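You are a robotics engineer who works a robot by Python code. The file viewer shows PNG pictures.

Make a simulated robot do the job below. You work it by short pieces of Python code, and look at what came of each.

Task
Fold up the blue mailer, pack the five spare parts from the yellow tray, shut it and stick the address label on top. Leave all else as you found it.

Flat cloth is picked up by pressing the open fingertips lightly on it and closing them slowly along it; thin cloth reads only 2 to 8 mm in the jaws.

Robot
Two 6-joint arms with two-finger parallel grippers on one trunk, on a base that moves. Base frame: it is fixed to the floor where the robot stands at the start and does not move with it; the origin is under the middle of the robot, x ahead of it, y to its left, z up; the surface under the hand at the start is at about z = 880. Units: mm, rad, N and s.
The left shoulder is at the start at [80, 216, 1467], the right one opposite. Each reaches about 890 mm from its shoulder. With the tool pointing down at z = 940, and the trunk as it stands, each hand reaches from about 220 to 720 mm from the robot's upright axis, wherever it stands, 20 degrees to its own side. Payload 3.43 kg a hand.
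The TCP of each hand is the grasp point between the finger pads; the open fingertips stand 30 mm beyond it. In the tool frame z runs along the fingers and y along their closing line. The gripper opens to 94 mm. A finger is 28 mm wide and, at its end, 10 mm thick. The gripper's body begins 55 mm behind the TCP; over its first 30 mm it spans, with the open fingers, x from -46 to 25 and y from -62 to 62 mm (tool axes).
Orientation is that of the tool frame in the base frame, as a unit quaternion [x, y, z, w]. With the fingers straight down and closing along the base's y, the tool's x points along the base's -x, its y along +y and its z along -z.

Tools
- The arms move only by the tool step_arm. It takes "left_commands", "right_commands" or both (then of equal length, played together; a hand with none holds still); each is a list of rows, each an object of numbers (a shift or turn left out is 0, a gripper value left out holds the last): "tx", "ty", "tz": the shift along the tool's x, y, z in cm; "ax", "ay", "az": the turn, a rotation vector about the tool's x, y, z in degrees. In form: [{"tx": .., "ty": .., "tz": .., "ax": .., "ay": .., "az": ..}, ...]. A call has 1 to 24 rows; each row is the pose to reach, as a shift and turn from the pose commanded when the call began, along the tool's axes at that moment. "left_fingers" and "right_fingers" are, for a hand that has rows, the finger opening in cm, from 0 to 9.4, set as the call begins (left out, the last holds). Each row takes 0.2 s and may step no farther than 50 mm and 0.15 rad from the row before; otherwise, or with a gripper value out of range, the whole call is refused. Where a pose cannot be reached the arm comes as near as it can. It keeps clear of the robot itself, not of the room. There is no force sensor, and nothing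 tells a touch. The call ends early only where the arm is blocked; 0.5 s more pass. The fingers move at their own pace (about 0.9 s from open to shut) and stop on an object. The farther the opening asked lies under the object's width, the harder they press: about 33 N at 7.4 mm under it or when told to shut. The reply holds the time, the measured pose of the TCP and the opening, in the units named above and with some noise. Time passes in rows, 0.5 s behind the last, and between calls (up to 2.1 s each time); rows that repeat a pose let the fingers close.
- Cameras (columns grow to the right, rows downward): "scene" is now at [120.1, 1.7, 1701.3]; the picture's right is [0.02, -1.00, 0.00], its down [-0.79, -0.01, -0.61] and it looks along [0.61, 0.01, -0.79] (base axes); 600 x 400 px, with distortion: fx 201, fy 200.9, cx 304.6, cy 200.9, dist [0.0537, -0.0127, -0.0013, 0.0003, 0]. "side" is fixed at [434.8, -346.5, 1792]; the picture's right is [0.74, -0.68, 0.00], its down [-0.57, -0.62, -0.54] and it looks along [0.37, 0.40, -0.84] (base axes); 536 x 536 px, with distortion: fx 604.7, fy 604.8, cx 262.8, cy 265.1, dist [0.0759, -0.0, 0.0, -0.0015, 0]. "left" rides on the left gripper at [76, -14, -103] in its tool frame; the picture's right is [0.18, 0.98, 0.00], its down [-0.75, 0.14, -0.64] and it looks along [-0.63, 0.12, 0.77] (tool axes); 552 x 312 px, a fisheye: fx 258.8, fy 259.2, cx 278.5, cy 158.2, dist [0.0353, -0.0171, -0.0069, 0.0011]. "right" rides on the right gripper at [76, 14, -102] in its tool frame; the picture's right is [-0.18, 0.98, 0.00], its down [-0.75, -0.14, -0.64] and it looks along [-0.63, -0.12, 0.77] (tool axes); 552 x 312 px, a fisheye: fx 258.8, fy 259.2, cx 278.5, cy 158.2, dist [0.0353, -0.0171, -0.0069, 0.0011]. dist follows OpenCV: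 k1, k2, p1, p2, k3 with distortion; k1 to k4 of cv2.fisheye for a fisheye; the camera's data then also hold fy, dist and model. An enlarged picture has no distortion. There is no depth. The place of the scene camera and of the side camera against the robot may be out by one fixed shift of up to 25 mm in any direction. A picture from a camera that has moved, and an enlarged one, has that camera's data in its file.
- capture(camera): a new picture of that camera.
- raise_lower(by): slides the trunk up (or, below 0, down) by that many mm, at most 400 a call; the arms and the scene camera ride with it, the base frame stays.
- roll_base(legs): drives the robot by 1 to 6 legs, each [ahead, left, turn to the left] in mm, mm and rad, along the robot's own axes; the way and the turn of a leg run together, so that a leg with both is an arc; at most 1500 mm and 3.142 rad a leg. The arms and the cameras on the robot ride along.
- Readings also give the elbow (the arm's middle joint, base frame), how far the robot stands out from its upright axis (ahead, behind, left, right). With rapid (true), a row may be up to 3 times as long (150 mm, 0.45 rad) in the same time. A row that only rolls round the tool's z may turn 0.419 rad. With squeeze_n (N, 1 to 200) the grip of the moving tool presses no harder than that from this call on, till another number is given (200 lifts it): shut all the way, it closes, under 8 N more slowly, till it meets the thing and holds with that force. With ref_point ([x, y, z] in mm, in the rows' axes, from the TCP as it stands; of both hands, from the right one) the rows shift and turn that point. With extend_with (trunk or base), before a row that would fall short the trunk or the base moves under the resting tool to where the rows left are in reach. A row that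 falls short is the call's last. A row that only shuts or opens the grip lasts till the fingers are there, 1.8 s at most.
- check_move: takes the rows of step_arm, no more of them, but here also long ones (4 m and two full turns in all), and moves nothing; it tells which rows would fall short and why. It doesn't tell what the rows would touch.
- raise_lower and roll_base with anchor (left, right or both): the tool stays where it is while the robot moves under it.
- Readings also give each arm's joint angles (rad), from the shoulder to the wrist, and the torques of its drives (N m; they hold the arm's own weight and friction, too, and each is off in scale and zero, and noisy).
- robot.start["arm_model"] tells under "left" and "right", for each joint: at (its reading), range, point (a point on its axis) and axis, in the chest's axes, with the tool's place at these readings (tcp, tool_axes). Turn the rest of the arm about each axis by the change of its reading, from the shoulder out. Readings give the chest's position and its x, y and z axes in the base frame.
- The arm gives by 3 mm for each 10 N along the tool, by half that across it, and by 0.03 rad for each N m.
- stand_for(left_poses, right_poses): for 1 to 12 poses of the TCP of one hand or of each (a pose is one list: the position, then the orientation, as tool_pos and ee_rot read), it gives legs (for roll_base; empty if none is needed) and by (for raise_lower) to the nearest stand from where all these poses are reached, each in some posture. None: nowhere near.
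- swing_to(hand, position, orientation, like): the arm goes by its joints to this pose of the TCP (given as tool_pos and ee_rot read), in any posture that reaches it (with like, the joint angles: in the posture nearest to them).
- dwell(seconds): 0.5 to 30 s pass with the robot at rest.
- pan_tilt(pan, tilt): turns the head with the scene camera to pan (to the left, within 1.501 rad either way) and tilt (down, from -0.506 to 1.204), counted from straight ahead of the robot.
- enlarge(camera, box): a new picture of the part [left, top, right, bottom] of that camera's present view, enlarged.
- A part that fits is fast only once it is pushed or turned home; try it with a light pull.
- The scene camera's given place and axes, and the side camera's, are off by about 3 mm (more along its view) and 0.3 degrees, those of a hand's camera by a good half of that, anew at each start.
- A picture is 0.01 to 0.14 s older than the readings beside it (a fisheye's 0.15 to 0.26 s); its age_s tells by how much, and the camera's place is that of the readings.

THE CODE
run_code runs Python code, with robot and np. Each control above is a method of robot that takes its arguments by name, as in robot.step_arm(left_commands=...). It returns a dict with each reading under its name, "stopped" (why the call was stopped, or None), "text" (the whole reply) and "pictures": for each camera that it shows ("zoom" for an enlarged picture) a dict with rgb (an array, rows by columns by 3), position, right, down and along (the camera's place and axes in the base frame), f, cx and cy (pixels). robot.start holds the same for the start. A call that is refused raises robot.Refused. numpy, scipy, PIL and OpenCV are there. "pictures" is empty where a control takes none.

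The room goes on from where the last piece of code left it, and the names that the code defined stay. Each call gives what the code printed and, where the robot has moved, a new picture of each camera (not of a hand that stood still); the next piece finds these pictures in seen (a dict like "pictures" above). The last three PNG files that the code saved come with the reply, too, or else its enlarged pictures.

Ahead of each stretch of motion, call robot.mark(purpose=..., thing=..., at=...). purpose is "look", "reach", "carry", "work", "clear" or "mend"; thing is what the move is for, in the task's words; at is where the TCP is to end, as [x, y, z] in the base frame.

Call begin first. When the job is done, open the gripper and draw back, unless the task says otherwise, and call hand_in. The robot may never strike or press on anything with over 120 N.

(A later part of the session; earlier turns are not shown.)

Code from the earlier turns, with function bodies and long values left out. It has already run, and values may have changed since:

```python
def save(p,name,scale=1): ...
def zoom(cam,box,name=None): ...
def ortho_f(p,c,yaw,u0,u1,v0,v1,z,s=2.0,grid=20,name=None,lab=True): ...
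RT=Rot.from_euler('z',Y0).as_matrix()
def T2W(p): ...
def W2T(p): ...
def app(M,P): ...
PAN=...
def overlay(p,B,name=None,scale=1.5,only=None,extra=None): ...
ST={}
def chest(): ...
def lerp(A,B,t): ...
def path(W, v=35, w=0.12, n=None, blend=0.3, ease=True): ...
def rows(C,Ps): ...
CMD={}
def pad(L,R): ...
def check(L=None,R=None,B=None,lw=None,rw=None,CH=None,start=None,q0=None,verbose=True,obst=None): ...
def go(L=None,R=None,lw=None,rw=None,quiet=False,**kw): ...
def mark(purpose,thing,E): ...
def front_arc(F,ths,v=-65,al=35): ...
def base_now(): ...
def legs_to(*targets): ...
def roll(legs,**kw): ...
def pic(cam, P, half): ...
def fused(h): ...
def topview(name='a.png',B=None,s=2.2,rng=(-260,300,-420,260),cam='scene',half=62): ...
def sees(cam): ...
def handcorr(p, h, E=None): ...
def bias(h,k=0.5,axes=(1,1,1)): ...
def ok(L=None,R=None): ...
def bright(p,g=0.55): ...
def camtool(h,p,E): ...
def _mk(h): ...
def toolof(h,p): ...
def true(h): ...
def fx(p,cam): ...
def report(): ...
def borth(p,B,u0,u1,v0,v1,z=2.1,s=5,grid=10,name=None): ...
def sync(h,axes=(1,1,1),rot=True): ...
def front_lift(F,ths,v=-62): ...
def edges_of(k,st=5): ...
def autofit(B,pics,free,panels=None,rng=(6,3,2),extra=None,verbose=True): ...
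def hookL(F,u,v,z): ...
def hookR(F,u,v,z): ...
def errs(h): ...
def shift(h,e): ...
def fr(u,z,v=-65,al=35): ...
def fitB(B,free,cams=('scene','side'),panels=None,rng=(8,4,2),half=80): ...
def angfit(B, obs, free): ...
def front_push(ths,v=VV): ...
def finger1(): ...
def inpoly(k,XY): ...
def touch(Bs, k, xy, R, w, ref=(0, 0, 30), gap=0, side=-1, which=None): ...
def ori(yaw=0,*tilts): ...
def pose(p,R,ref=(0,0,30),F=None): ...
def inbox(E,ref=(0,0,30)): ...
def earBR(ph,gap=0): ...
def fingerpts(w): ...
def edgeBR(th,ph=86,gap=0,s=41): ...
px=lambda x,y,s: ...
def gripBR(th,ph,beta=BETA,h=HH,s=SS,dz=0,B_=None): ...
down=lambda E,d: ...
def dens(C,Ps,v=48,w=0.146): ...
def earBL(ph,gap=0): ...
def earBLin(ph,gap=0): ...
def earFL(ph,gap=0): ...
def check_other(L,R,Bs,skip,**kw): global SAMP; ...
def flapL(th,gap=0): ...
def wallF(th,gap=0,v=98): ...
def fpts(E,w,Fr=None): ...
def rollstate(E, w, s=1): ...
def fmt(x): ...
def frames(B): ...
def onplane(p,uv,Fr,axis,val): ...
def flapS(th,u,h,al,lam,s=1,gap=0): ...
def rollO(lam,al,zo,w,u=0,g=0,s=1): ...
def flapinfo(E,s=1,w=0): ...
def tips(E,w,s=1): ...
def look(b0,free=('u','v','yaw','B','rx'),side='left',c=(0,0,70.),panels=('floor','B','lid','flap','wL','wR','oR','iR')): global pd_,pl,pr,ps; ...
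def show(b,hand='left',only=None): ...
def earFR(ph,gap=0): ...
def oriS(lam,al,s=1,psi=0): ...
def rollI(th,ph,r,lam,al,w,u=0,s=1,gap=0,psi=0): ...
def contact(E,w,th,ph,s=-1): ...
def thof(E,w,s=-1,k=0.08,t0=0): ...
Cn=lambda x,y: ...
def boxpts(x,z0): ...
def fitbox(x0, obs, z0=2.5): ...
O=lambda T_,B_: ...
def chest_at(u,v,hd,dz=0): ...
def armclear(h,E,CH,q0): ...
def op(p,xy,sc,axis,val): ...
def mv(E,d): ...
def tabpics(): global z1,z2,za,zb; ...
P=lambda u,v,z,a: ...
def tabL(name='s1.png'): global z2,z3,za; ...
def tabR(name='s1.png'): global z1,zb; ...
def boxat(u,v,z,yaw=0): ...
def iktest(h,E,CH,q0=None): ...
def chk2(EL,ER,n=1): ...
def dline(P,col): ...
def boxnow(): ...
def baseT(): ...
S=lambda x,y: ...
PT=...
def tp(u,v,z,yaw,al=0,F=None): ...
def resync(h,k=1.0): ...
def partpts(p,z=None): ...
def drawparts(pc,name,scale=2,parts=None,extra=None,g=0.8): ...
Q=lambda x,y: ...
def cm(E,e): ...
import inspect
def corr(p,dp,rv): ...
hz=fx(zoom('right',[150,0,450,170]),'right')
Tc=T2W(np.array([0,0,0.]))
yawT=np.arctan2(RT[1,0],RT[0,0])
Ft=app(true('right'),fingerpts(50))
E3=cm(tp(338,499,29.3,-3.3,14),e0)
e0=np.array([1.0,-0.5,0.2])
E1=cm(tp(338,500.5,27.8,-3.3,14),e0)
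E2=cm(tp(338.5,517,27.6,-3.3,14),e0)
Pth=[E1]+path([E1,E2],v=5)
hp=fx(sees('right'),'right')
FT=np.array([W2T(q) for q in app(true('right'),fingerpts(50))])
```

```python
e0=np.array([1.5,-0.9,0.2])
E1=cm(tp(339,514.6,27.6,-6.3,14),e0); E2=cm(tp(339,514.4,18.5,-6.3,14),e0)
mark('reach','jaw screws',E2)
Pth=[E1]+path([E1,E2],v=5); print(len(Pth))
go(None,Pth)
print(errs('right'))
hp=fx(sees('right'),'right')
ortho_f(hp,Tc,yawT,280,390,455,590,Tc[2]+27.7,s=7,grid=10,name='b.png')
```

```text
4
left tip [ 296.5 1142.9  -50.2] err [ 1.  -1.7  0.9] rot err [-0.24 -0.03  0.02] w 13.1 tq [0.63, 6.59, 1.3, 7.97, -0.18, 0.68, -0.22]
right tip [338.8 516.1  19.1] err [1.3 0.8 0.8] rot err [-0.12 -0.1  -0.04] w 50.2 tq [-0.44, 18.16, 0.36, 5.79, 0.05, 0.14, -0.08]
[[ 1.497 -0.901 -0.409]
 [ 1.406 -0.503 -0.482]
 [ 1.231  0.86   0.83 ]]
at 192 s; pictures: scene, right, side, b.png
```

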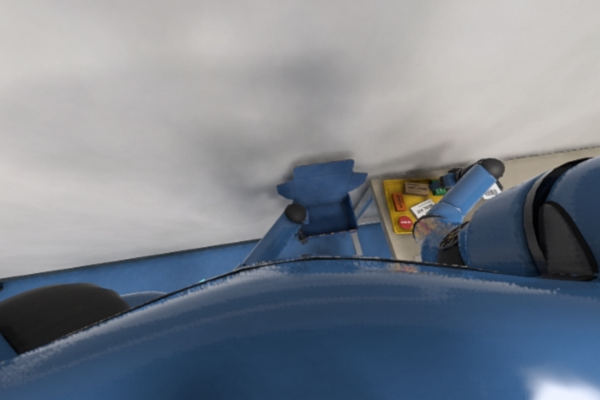

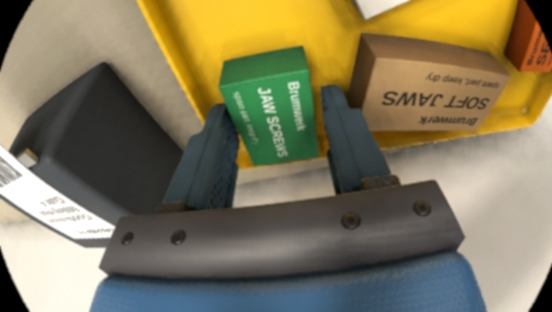

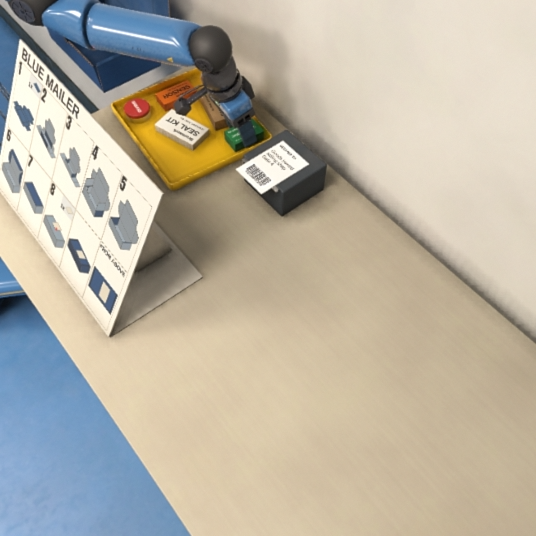

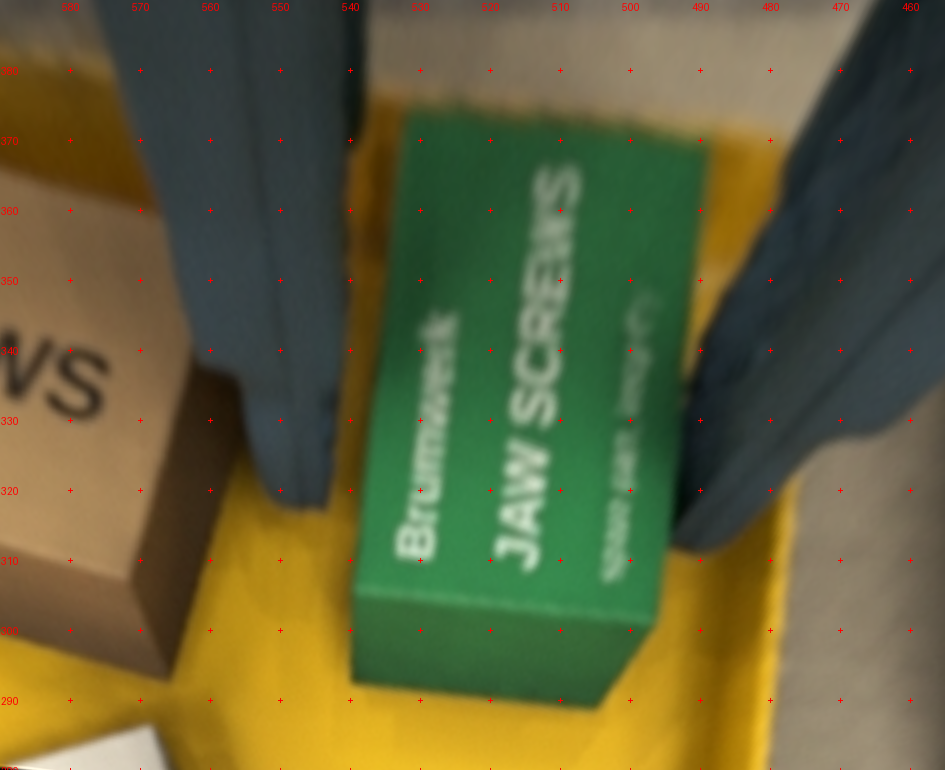

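```python
mark('reach','jaw screws',CMD['right'])
go(None,[CMD['right']],rw=0,squeeze_n=20)
print(errs('right'))
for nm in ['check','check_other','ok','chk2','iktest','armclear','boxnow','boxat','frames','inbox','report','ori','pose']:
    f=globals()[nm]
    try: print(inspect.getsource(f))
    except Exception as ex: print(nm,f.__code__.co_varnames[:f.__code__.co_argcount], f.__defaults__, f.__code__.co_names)
print(boxnow())
```

```text
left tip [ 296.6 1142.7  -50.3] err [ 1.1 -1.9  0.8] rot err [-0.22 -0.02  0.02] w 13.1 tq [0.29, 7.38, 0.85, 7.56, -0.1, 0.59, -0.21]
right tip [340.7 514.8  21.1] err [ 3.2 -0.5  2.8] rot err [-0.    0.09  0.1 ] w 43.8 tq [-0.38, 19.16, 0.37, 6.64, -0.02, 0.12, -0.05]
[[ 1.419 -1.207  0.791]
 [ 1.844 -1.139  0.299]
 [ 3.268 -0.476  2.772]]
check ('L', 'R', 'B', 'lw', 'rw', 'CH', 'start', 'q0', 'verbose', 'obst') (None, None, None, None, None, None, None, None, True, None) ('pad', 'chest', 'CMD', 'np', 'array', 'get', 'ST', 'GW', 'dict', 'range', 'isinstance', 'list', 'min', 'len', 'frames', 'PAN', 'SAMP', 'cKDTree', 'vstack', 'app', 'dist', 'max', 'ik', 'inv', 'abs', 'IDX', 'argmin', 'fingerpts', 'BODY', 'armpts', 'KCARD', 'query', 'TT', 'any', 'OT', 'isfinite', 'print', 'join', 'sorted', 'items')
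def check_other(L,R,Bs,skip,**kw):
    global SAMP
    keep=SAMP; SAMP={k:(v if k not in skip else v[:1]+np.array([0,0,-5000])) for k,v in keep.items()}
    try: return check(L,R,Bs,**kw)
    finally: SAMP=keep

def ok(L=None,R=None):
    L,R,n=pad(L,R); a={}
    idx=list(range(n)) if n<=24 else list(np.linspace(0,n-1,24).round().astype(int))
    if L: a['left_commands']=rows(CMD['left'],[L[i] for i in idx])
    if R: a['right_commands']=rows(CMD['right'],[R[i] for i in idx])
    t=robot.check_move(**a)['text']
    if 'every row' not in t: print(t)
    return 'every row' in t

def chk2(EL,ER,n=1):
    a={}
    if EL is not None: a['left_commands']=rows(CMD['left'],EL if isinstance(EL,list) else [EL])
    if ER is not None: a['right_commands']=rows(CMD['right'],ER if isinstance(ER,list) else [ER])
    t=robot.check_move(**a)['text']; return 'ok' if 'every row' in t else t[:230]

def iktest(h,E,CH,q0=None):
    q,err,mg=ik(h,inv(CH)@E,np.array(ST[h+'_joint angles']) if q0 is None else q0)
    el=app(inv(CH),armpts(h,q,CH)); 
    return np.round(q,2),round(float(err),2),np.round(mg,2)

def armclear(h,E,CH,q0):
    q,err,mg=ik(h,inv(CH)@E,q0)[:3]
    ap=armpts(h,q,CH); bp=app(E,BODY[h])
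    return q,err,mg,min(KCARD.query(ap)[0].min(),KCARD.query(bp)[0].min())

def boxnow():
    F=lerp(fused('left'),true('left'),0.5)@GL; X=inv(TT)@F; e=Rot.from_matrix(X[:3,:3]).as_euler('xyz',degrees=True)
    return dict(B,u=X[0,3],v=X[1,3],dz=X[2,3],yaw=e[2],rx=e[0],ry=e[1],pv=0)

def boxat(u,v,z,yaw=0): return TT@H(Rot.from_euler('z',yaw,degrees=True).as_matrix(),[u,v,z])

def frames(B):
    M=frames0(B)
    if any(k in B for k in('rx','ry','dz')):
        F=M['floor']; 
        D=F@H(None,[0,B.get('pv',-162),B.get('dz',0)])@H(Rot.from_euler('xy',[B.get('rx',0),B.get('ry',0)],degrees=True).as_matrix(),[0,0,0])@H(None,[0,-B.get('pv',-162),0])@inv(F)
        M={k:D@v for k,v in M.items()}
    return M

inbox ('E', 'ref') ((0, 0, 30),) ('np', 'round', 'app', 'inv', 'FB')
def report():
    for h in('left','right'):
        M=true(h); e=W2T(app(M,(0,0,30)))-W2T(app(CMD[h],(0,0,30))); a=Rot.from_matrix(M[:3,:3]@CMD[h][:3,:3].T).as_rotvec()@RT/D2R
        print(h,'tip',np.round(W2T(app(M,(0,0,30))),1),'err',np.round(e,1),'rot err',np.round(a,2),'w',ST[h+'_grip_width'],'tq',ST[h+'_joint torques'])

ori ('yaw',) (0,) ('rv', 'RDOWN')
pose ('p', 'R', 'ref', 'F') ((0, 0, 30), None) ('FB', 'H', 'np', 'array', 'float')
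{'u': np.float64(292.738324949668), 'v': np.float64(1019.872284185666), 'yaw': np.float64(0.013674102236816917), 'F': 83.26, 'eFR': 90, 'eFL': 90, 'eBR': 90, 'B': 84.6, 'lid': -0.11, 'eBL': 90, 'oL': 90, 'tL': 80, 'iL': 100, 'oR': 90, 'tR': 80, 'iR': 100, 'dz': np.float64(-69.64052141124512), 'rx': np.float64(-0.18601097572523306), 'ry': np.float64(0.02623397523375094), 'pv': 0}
at 194 s; pictures: scene, right, side
```

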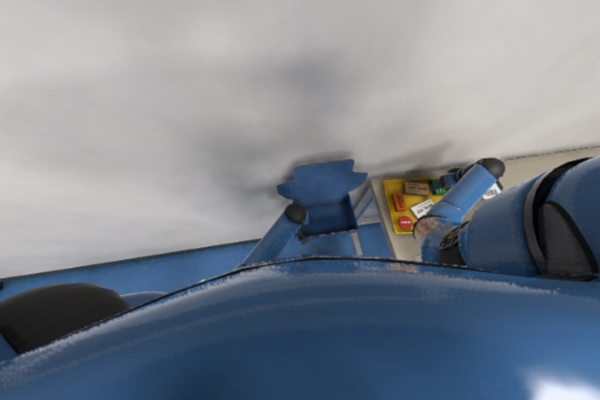

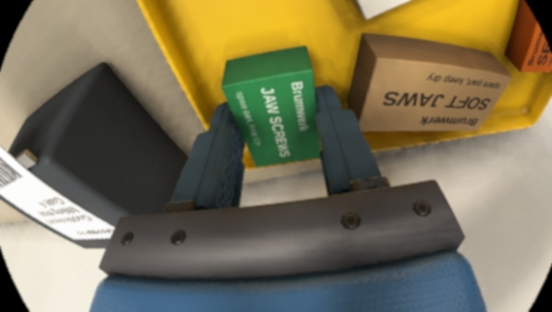

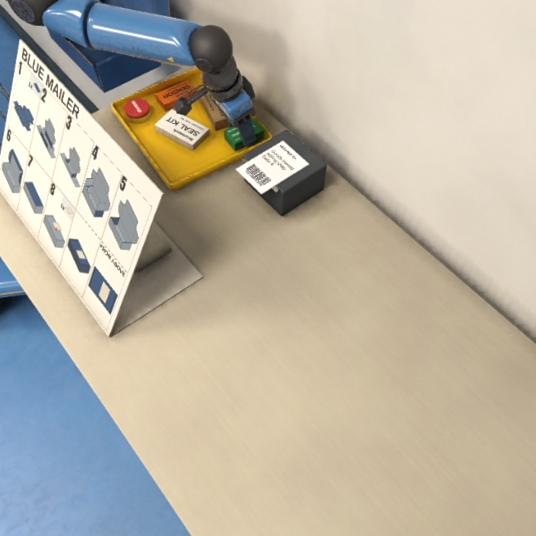

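```python
Bn=boxnow(); FBX=frames(Bn)['floor']
def bp(u,v,z,yaw,al,F=None): return tp(u,v,z,yaw,al,F=FBX if F is None else F)
print(W2T(FBX[:3,3]), PAN['floor'] if 'floor' in PAN else PAN.keys())
W=[CMD['right'],tp(337,515,56,-6.3,14),tp(302,640,60,-3,14),tp(298,860,60,0,14),bp(20,-72,122,0,14),bp(35,-72,85,0,14)]
P1=path(W,v=42,blend=0.4); P2=path([W[-1],bp(37,-72,15.5,0,14)],v=25)
print(len(P1),len(P2))
check(None,P1+P2,Bn,rw=44)
print(ok(None,P1))
print([W2T(app(E,(0,0,30))).round(0).tolist() for E in P1])
check(None,[P2[-1]],Bn,rw=54,start={'right':P2[-1],'left':CMD['left']})
```

```text
[ 292.738 1019.872  -69.641] (None, None, None, [(-79.5, -126.7), (-79.5, 126.7), (79.5, 126.7), (79.5, -126.7)])
13 4
n=17 arm-arm 72.49@14; left -dq -0.01@0; left body-box 19.43@16 iL; left body-z 26.99@16; left fing-box 0.27@16 iL; left jointmargin 0.6@0 j5; left tip-z -53.94@0; left wall 107.9@16; right -dq -0.2@1; right body-box 14.01@16 iR; right body-z 22.32@16; right card 39.67@0; right fing-box 7.39@16 iR; right jointmargin 0.3@5 j5; right tip-z -57.39@16; right wall 70.95@0
True
[[336.0, 520.0, 39.0], [326.0, 556.0, 54.0], [316.0, 595.0, 58.0], [311.0, 635.0, 59.0], [306.0, 676.0, 59.0], [302.0, 716.0, 60.0], [300.0, 757.0, 60.0], [301.0, 797.0, 59.0], [302.0, 838.0, 58.0], [304.0, 878.0, 57.0], [309.0, 918.0, 53.0], [322.0, 947.0, 30.0], [328.0, 948.0, 16.0]]
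n=1 arm-arm 72.61@0; left -dq -0.01@0; left body-box 19.43@0 iL; left body-z 26.99@0; left fing-box 0.27@0 iL; left jointmargin 0.6@0 j5; left tip-z -53.94@0; left wall 107.9@0; right -dq -1.0@0; right body-box 14.01@0 iR; right body-z 22.32@0; right fing-box 2.48@0 iR; right jointmargin 0.72@0 j5; right tip-z -57.41@0; right wall 78.96@0
at 194 s; pictures: scene, side
```

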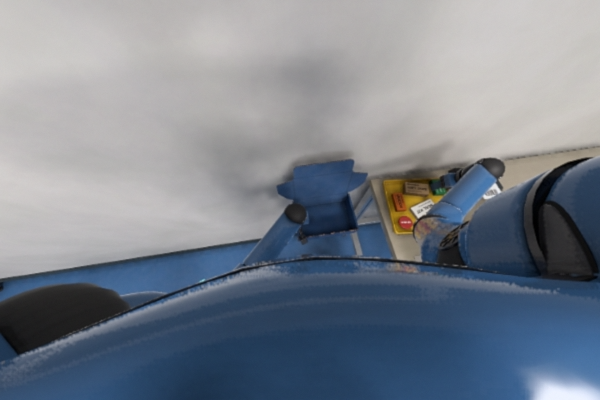

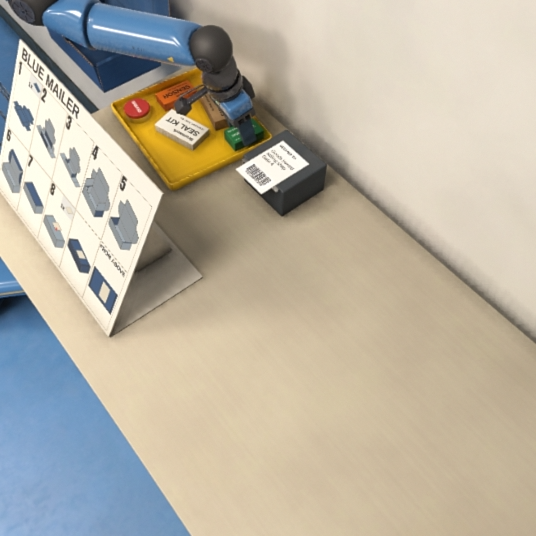

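```python
e0=np.array([1.3,-0.9,0.3])
W=[CMD['right'],tp(338,514.5,60,-6.3,14),tp(302,640,62,-3,14),tp(298,860,60,0,14),bp(20,-70,122,0,14),bp(34,-70,75,0,14)]
W=[W[0]]+[cm(E,e0) for E in W[1:]]
P1=path(W,v=38,blend=0.3)
print([W2T(app(E,(0,0,30))).round(0).tolist() for E in P1])
mark('carry','jaw screws',bp(37,-70,15.5,0,14))
go(None,P1)
print(errs('right'))
hp=fx(sees('right'),'right'); Bn=boxnow(); overlay(hp,Bn,'a.png',2)
```

```text
[[337.0, 516.0, 38.0], [329.0, 544.0, 57.0], [319.0, 578.0, 61.0], [311.0, 614.0, 61.0], [306.0, 649.0, 61.0], [302.0, 685.0, 61.0], [300.0, 721.0, 61.0], [299.0, 758.0, 61.0], [298.0, 794.0, 60.0], [299.0, 830.0, 59.0], [301.0, 866.0, 58.0], [303.0, 902.0, 56.0], [311.0, 936.0, 48.0], [321.0, 951.0, 19.0], [325.0, 951.0, 5.0]]
left tip [ 296.7 1142.8  -50.3] err [ 1.2 -1.8  0.8] rot err [-0.23 -0.01  0.01] w 13.1 tq [0.23, 7.21, 0.52, 7.79, -0.16, 0.69, -0.18]
right tip [328.2 951.9   7.2] err [2.7 0.9 2. ] rot err [0.17 0.18 0.16] w 43.8 tq [0.41, 5.42, -0.22, 7.53, -0.15, 0.28, -0.03]
[[ 1.986  0.522  1.817]
 [ 2.948 -0.41   1.23 ]
 [ 2.783  0.785  1.988]]
at 197 s; pictures: scene, right, side, a.png
```

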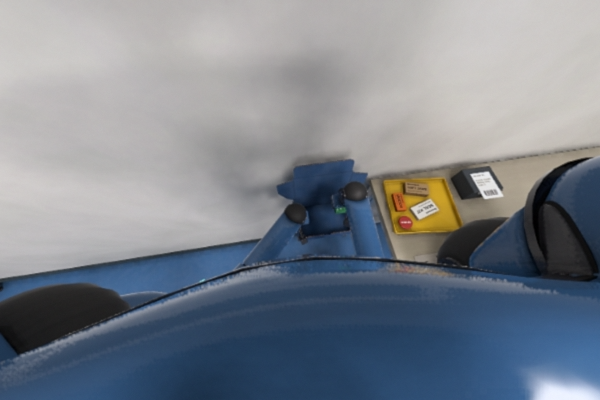

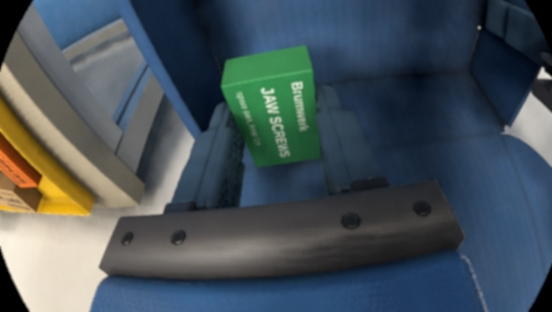

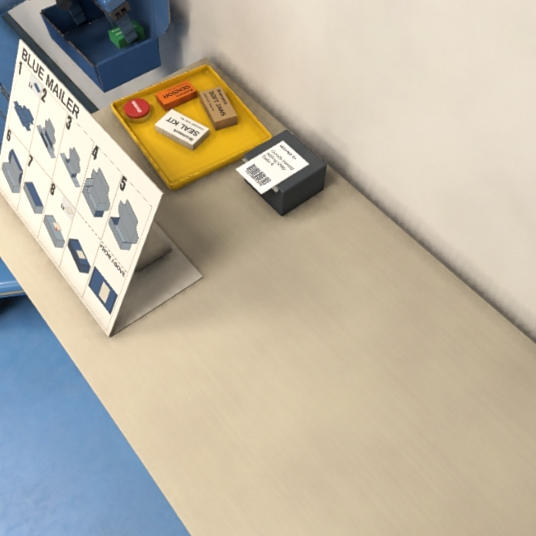

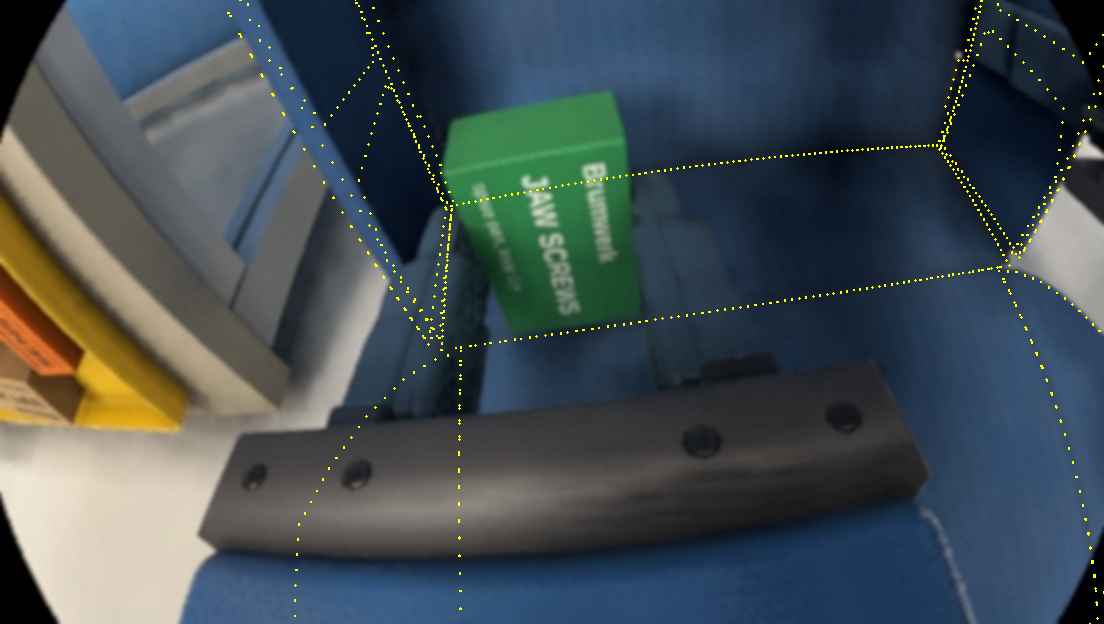

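```python
eB=np.array([2.4,0.3,1.6])
E=cm(bp(37,-70,15.3,0,14),eB)
mark('carry','jaw screws',E)
go(None,path([CMD['right'],E],v=22))
print(errs('right')); Bn=boxnow(); print({k:round(float(Bn[k]),2) for k in('u','v','dz','rx','ry','yaw')})
hp=fx(sees('right'),'right'); overlay(hp,Bn,'a.png',2)
z1=pic('side',T2W(np.array([310,930,-20.])),60); save(z1,'b.png')
```

```text
left tip [ 297.3 1143.8  -50.9] err [ 1.8 -0.8  0.2] rot err [0.09 0.02 0.01] w 13.1 tq [0.54, 7.44, 0.23, 8.74, 0.1, 0.8, -0.27]
right tip [328.  948.5 -54. ] err [ 0.6 -1.1  1.7] rot err [0.14 0.22 0.19] w 43.8 tq [-0.3, 5.32, -0.01, 6.93, -0.12, 0.26, -0.06]
[[ 1.226 -0.911  0.918]
 [ 1.29  -1.692  0.496]
 [ 0.715 -1.231  1.729]]
{'u': 293.16, 'v': 1020.73, 'dz': -70.55, 'rx': 0.11, 'ry': 0.02, 'yaw': 0.01}
at 199 s; pictures: scene, right, side, a.png, b.png
```

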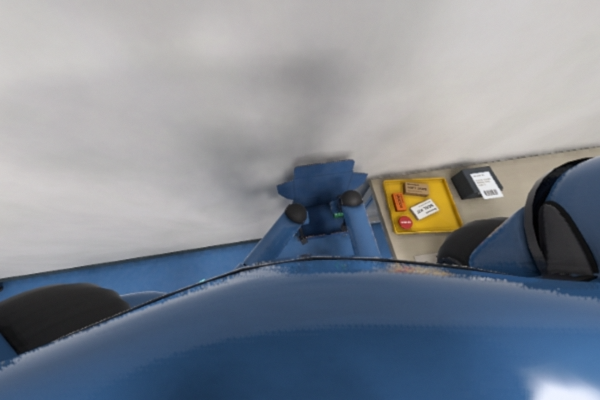

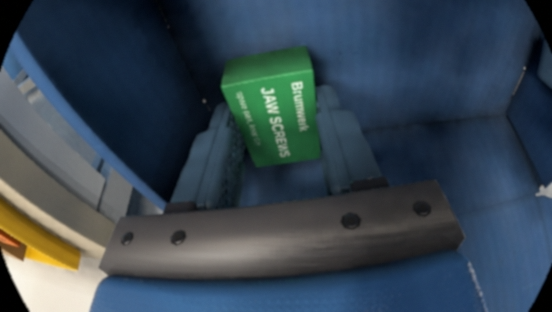

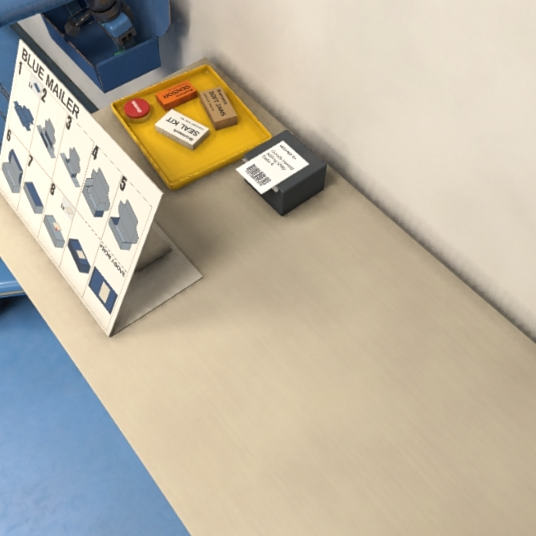

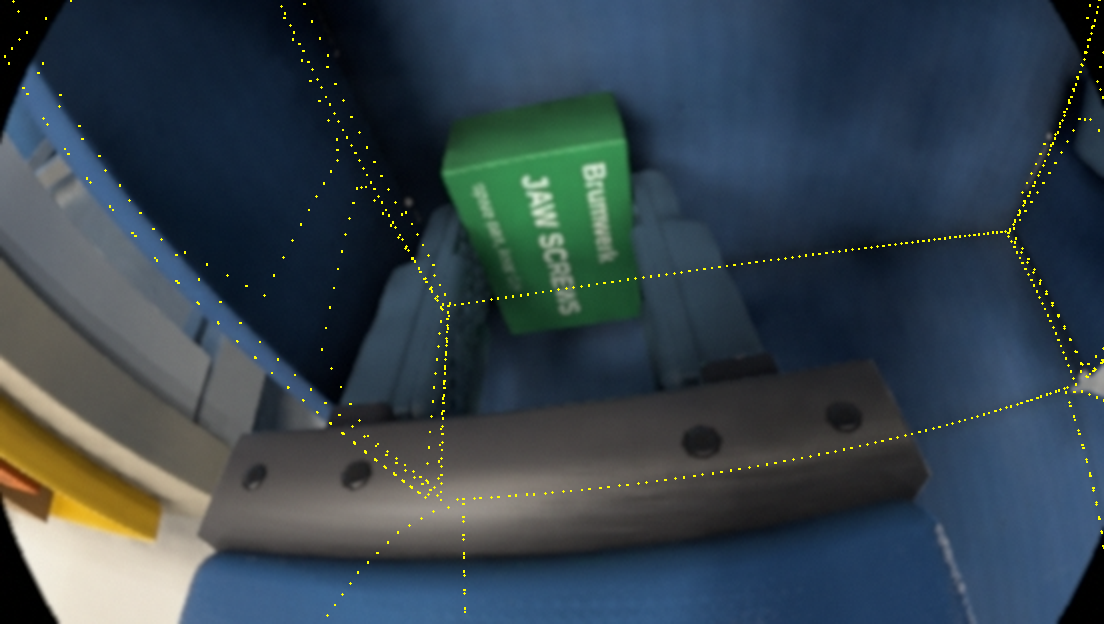

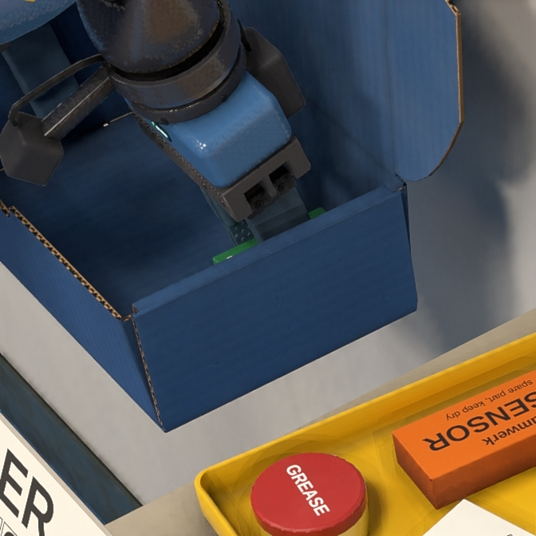

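```python
g=PT['grease']
W=[CMD['right'],bp(20,-70,118,0,12),tp(275,860,62,-3,8),tp(g['u']+3,g['v']+4,62,-5,4),tp(g['u'],g['v']-1,45,-5,4)]
P1=path(W,v=40,blend=0.35)
print([W2T(app(E,(0,0,30))).round(0).tolist() for E in P1])
check(None,P1+[tp(g['u'],g['v']-1,13,-5,4)],Bn,rw=51)
print(ok(None,P1))
# place check
check(None,[bp(-29,-70,60,0,4),bp(-29,-70,10,0,4)],Bn,rw=61)
check(None,[bp(-29,-66,60,0,4),bp(-29,-66,10,0,4)],Bn,rw=61)
```

```text
[[325.0, 950.0, -36.0], [319.0, 948.0, -1.0], [310.0, 936.0, 31.0], [297.0, 911.0, 53.0], [282.0, 878.0, 58.0], [268.0, 845.0, 60.0], [253.0, 812.0, 61.0], [239.0, 780.0, 62.0], [224.0, 747.0, 60.0], [209.0, 714.0, 55.0], [205.0, 706.0, 45.0]]
n=12 arm-arm 70.72@0; left -dq -0.01@0; left body-box 19.69@11 tL; left body-z 26.99@11; left fing-box 0.23@11 eBL; left jointmargin 0.6@11 j5; left tip-z -53.94@0; left wall 107.9@11; right -dq -0.14@5; right body-box 26.26@0 lid; right body-z 40.33@0; right card 64.91@10; right fing-box 6.18@0 tR; right jointmargin 0.16@9 j5; right tip-z -39.6@0; right wall 83.25@0
True
n=2 arm-arm 70.4@1; left -dq -0.01@0; left body-box 19.69@1 tL; left body-z 26.99@1; left fing-box 0.23@1 eBL; left jointmargin 0.6@1 j5; left tip-z -53.94@0; left wall 107.9@1; right -dq -0.32@0; right STEP TOO BIG -1.5@0; right body-box 16.93@1 iR; right body-z 23.46@1; right fing-box 0.51@1 tR; right jointmargin 0.4@0 j5; right tip-z -60.49@1
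n=2 arm-arm 66.4@1; left -dq -0.01@0; left body-box 19.69@1 tL; left body-z 26.99@1; left fing-box 0.23@1 eBL; left jointmargin 0.6@1 j5; left tip-z -53.94@0; left wall 107.9@1; right -dq -0.32@0; right STEP TOO BIG -1.5@0; right body-box 16.56@1 iR; right body-z 23.45@1; right fing-box 4.42@1 iR; right jointmargin 0.4@0 j5; right tip-z -60.5@1
at 199 s; pictures: scene, side
```

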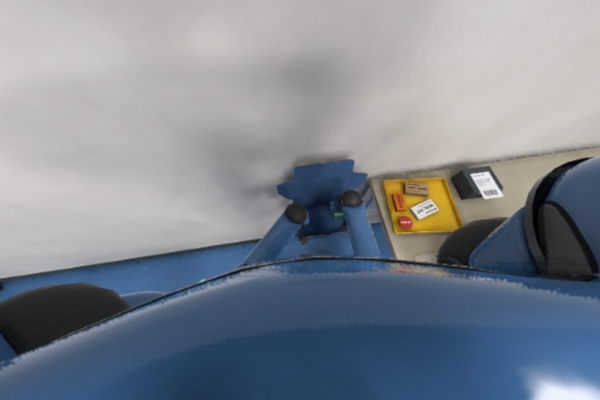

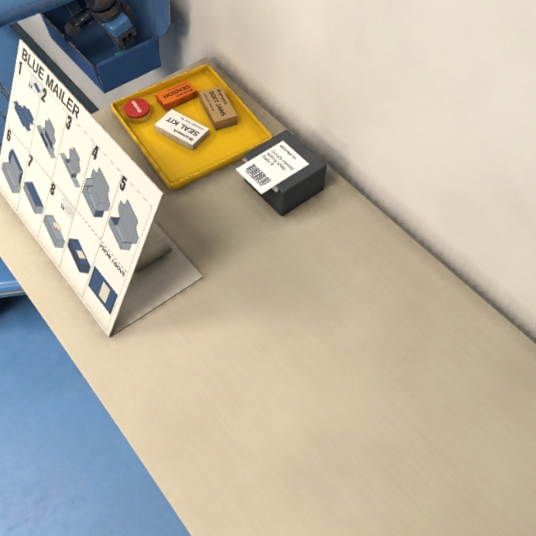

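```python
mark('clear','jaw screws',P1[2])
go(None,[CMD['right']],rw=51,quiet=True)
go(None,P1[:3],quiet=True)
mark('reach','grease',tp(g['u'],g['v']-1,13,-5,4))
go(None,P1[3:],rw=66)
print(errs('right')); Bn=boxnow(); print({k:round(float(Bn[k]),2) for k in('u','v','dz','rx','ry','yaw')})
hp=fx(sees('right'),'right')
ortho_f(hp,Tc,yawT,150,280,640,775,Tc[2]+26.6,s=6,grid=10,name='b.png')
z1=pic('side',T2W(np.array([310,930,-20.])),60); save(z1,'a.png')
```

```text
left tip [ 298.8 1143.4  -52.1] err [ 3.3 -1.2 -0.9] rot err [ 0.28  0.15 -0.09] w 13.1 tq [1.42, 7.83, 1.05, 8.43, -0.1, 0.97, -0.19]
right tip [205.7 706.1  46.6] err [ 1.  -0.4  1.6] rot err [ 0.14  0.04 -0.18] w 65.5 tq [-0.77, 7.0, 0.07, 5.92, -0.18, 0.06, 0.01]
[[ 0.999 -0.855  0.273]
 [ 0.902 -1.3    0.583]
 [ 1.03  -0.481  1.642]]
{'u': 293.8, 'v': 1020.6, 'dz': -71.73, 'rx': 0.29, 'ry': 0.1, 'yaw': -0.06}
at 203 s; pictures: scene, right, side, b.png, a.png
```

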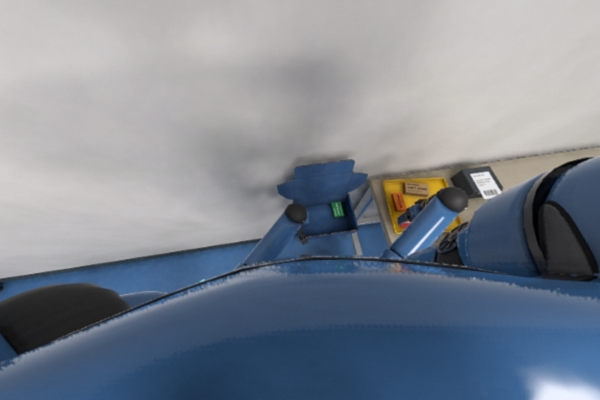

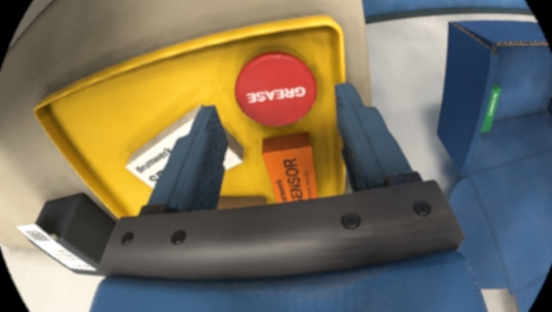

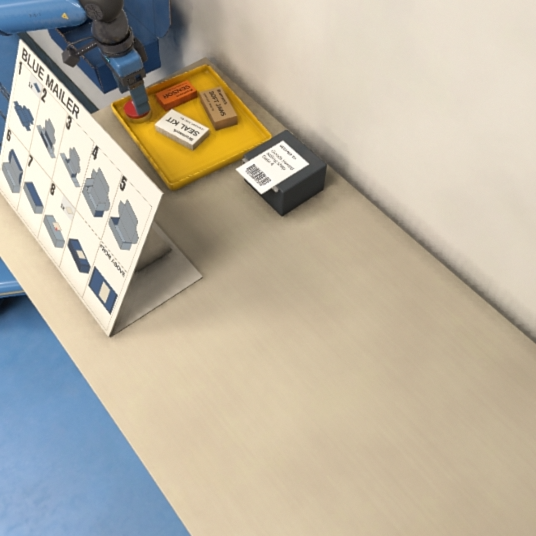

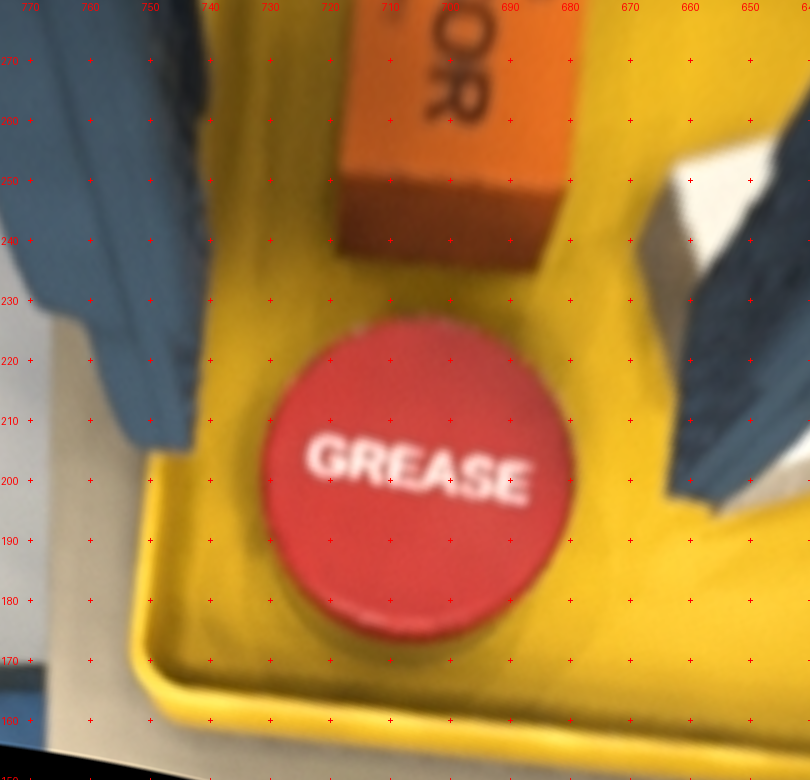

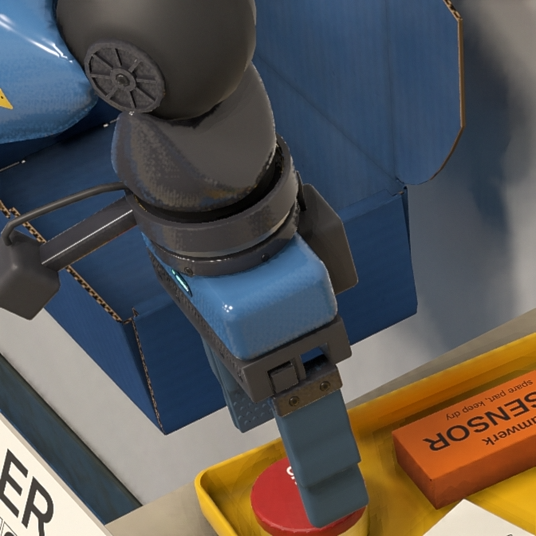

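```python
e0=np.array([1.0,-0.8,0.7])
E=cm(tp(204,701.3,26,-5,4),e0)
mark('reach','grease',tp(204,701.3,11,-5,4))
go(None,path([CMD['right'],E],v=10))
print(errs('right'))
hp0=hp; hp=fx(sees('right'),'right')
ortho_f(hp,Tc,yawT,150,280,640,775,Tc[2]+22.3,s=6,grid=10,name='b.png')
ortho_f(hp0,Tc,yawT,150,280,640,775,Tc[2]+22.3,s=6,grid=10,name='a.png')
```

```text
left tip [ 298.9 1143.7  -52. ] err [ 3.4 -0.9 -0.8] rot err [ 0.24  0.15 -0.08] w 13.1 tq [0.02, 7.42, 0.31, 8.48, -0.02, 0.98, -0.12]
right tip [202.6 702.   26.1] err [-0.4 -0.1  0.8] rot err [ 0.    0.01 -0.11] w 65.7 tq [0.13, 7.49, -0.16, 5.63, -0.12, 0.31, -0.05]
[[ 0.923 -0.898 -0.227]
 [ 0.321 -1.079  0.664]
 [-0.421 -0.055  0.83 ]]
at 204 s; pictures: scene, right, side, b.png, a.png
```

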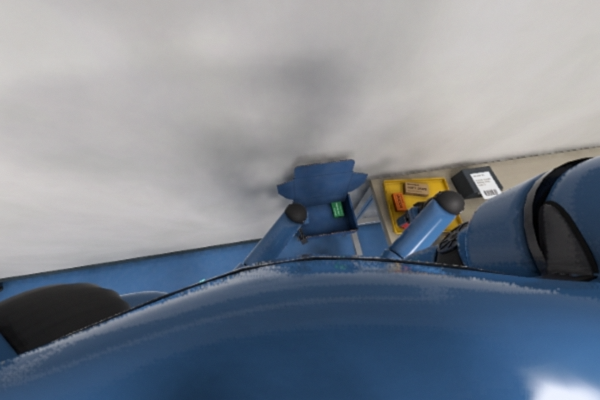

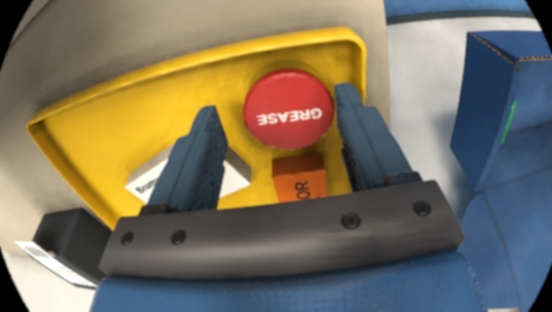

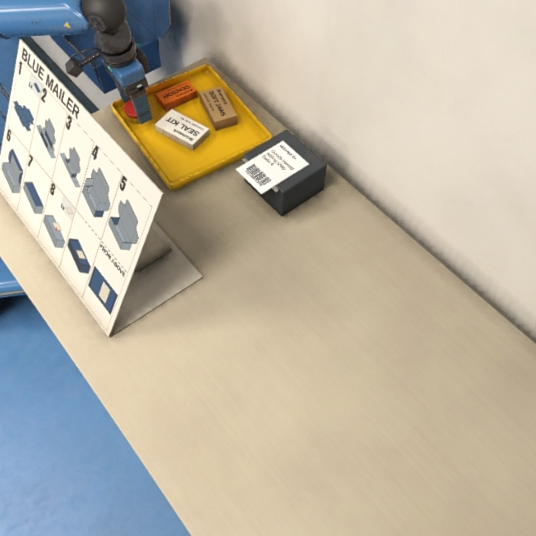

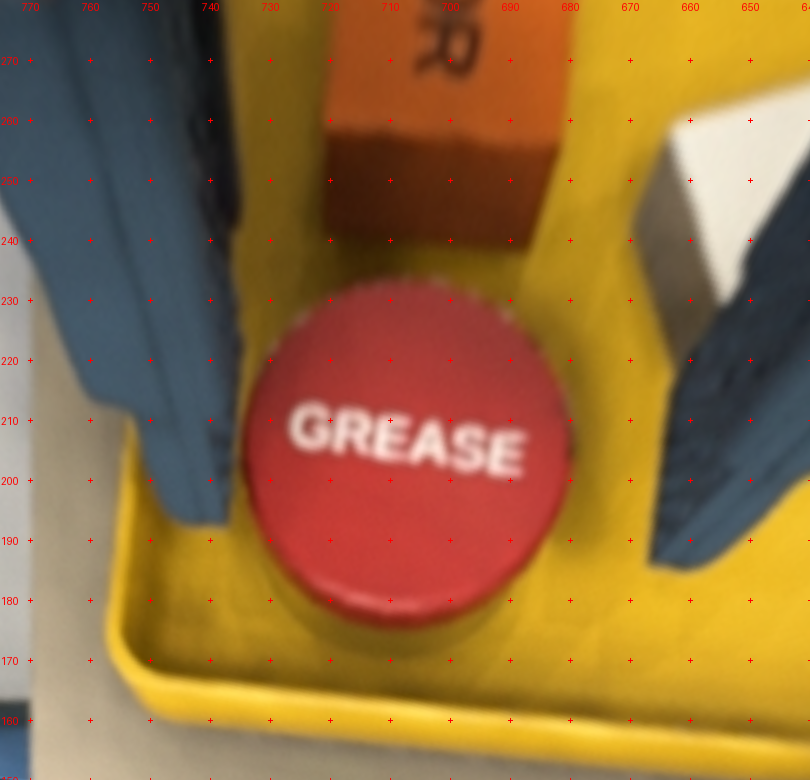

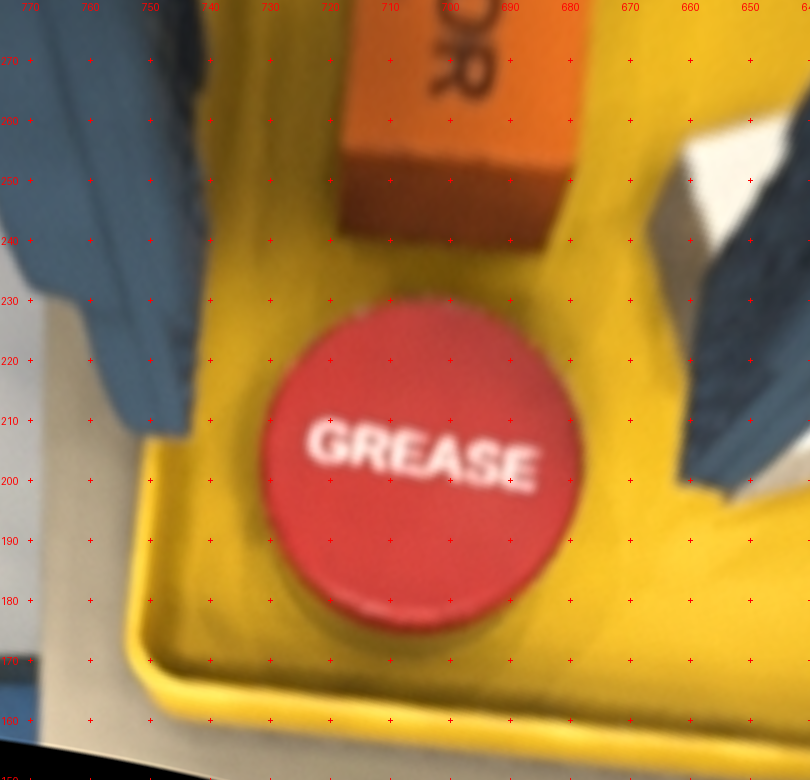

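```python
E1=cm(tp(205.5,703.3,24.5,-5,4),e0); E2=cm(tp(205.5,703.3,12,-5,4),e0)
go(None,[E1]+path([E1,E2],v=7))
print(errs('right'))
hp=fx(sees('right'),'right')
ortho_f(hp,Tc,yawT,150,280,640,775,Tc[2]+22.3,s=6,grid=10,name='b.png')
```

```text
left tip [ 299.  1143.5  -52.1] err [ 3.5 -1.1 -1. ] rot err [ 0.26  0.15 -0.08] w 13.1 tq [0.43, 7.76, 0.77, 8.57, -0.01, 0.86, -0.13]
right tip [204.9 703.1  12.6] err [ 0.4 -1.   1.3] rot err [-0.02  0.02 -0.16] w 65.8 tq [-0.68, 7.85, -0.4, 6.14, -0.17, 0.07, -0.01]
[[-0.895 -1.317  0.373]
 [ 0.564 -1.078 -0.396]
 [ 0.363 -0.993  1.325]]
at 205 s; pictures: scene, right, side, b.png
```

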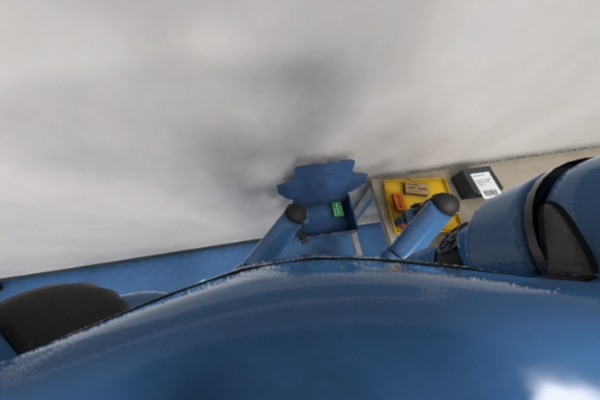

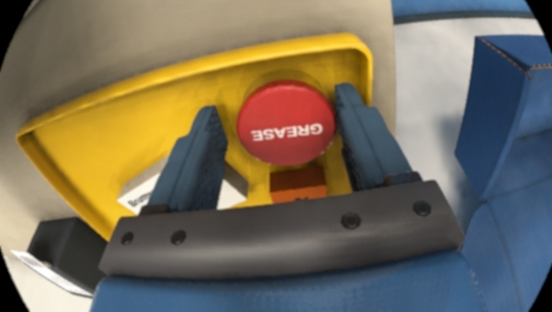

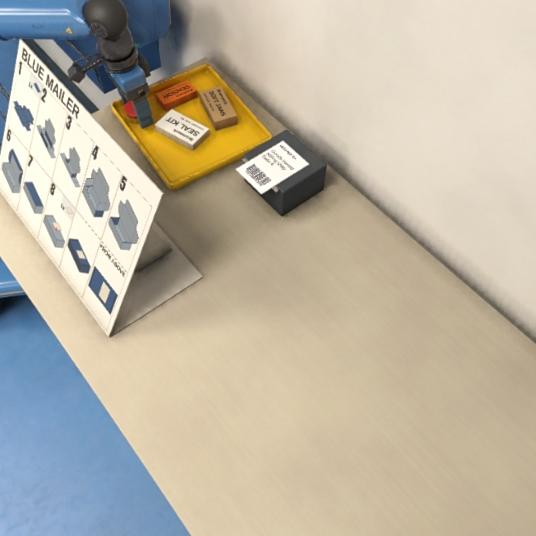

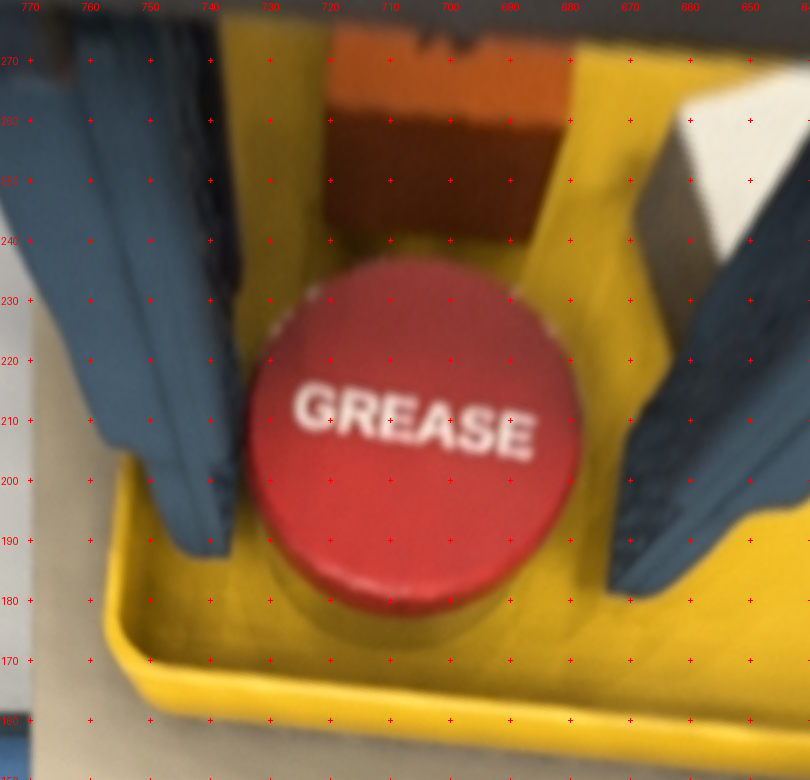

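```python
go(None,[CMD['right']],rw=0,quiet=True); print(ST['right_grip_width'])
assert 48<ST['right_grip_width']<60
Bn=boxnow(); FBX=frames(Bn)['floor']
eB=np.array([1.5,-0.6,1.2])
W=[CMD['right'],cm(tp(206,703,52,-5,4),e0),cm(tp(245,860,52,-2,4),e0),cm(bp(-30,-66,118,0,4),eB),cm(bp(-32,-66,42,0,4),eB)]
P1=path(W,v=36,blend=0.3)
print([W2T(app(E,(0,0,30))).round(0).tolist() for E in P1])
check(None,P1,Bn,rw=54)
assert ok(None,P1)
mark('carry','grease',bp(-32,-66,10,0,4))
go(None,P1)
print(errs('right'))
hp=fx(sees('right'),'right'); Bn=boxnow(); FBX=frames(Bn)['floor']
def orthoB(p,z,name,u0=-90,u1=90,v0=-130,v1=60,s=5):
    ortho_f(p,FBX[:3,3],np.arctan2(FBX[1,0],FBX[0,0]),u0,u1,v0,v1,FBX[2,3]+z,s=s,grid=10,name=name)
orthoB(hp,23,'a.png')
z1=pic('scene',FBX[:3,3],40); save(z1,'b.png')
```

```text
53.0
[[205.0, 705.0, 30.0], [212.0, 732.0, 46.0], [220.0, 765.0, 51.0], [228.0, 798.0, 51.0], [236.0, 831.0, 51.0], [244.0, 865.0, 50.0], [251.0, 898.0, 49.0], [258.0, 931.0, 42.0], [261.0, 952.0, 16.0], [261.0, 955.0, -18.0], [261.0, 955.0, -31.0]]
n=11 arm-arm 66.09@10; left -dq -0.01@0; left body-box 20.46@0 tL; left body-z 26.99@10; left fing-box 0.24@10 iL; left jointmargin 0.6@10 j5; left tip-z -53.94@0; left wall 107.9@10; right -dq -0.14@6; right body-box 45.76@10 tR; right body-z 51.63@10; right card 66.27@0; right fing-box 10.37@10 tR; right jointmargin 0.18@2 j5; right tip-z -32.29@10
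left tip [ 298.9 1143.6  -52.1] err [ 3.4 -1.  -1. ] rot err [ 0.26  0.15 -0.08] w 13.1 tq [0.46, 7.55, 0.56, 8.86, 0.05, 0.99, -0.2]
right tip [262.2 953.2 -32.4] err [ 1.6 -1.9 -1.2] rot err [-0.04  0.09  0.04] w 53.0 tq [-0.74, 3.75, -0.21, 6.05, -0.23, 0.14, 0.03]
[[ 2.434 -2.014 -0.553]
 [ 1.972 -2.219 -0.938]
 [ 1.654 -1.866 -1.212]]
at 209 s; pictures: scene, right, side, a.png, b.png
```

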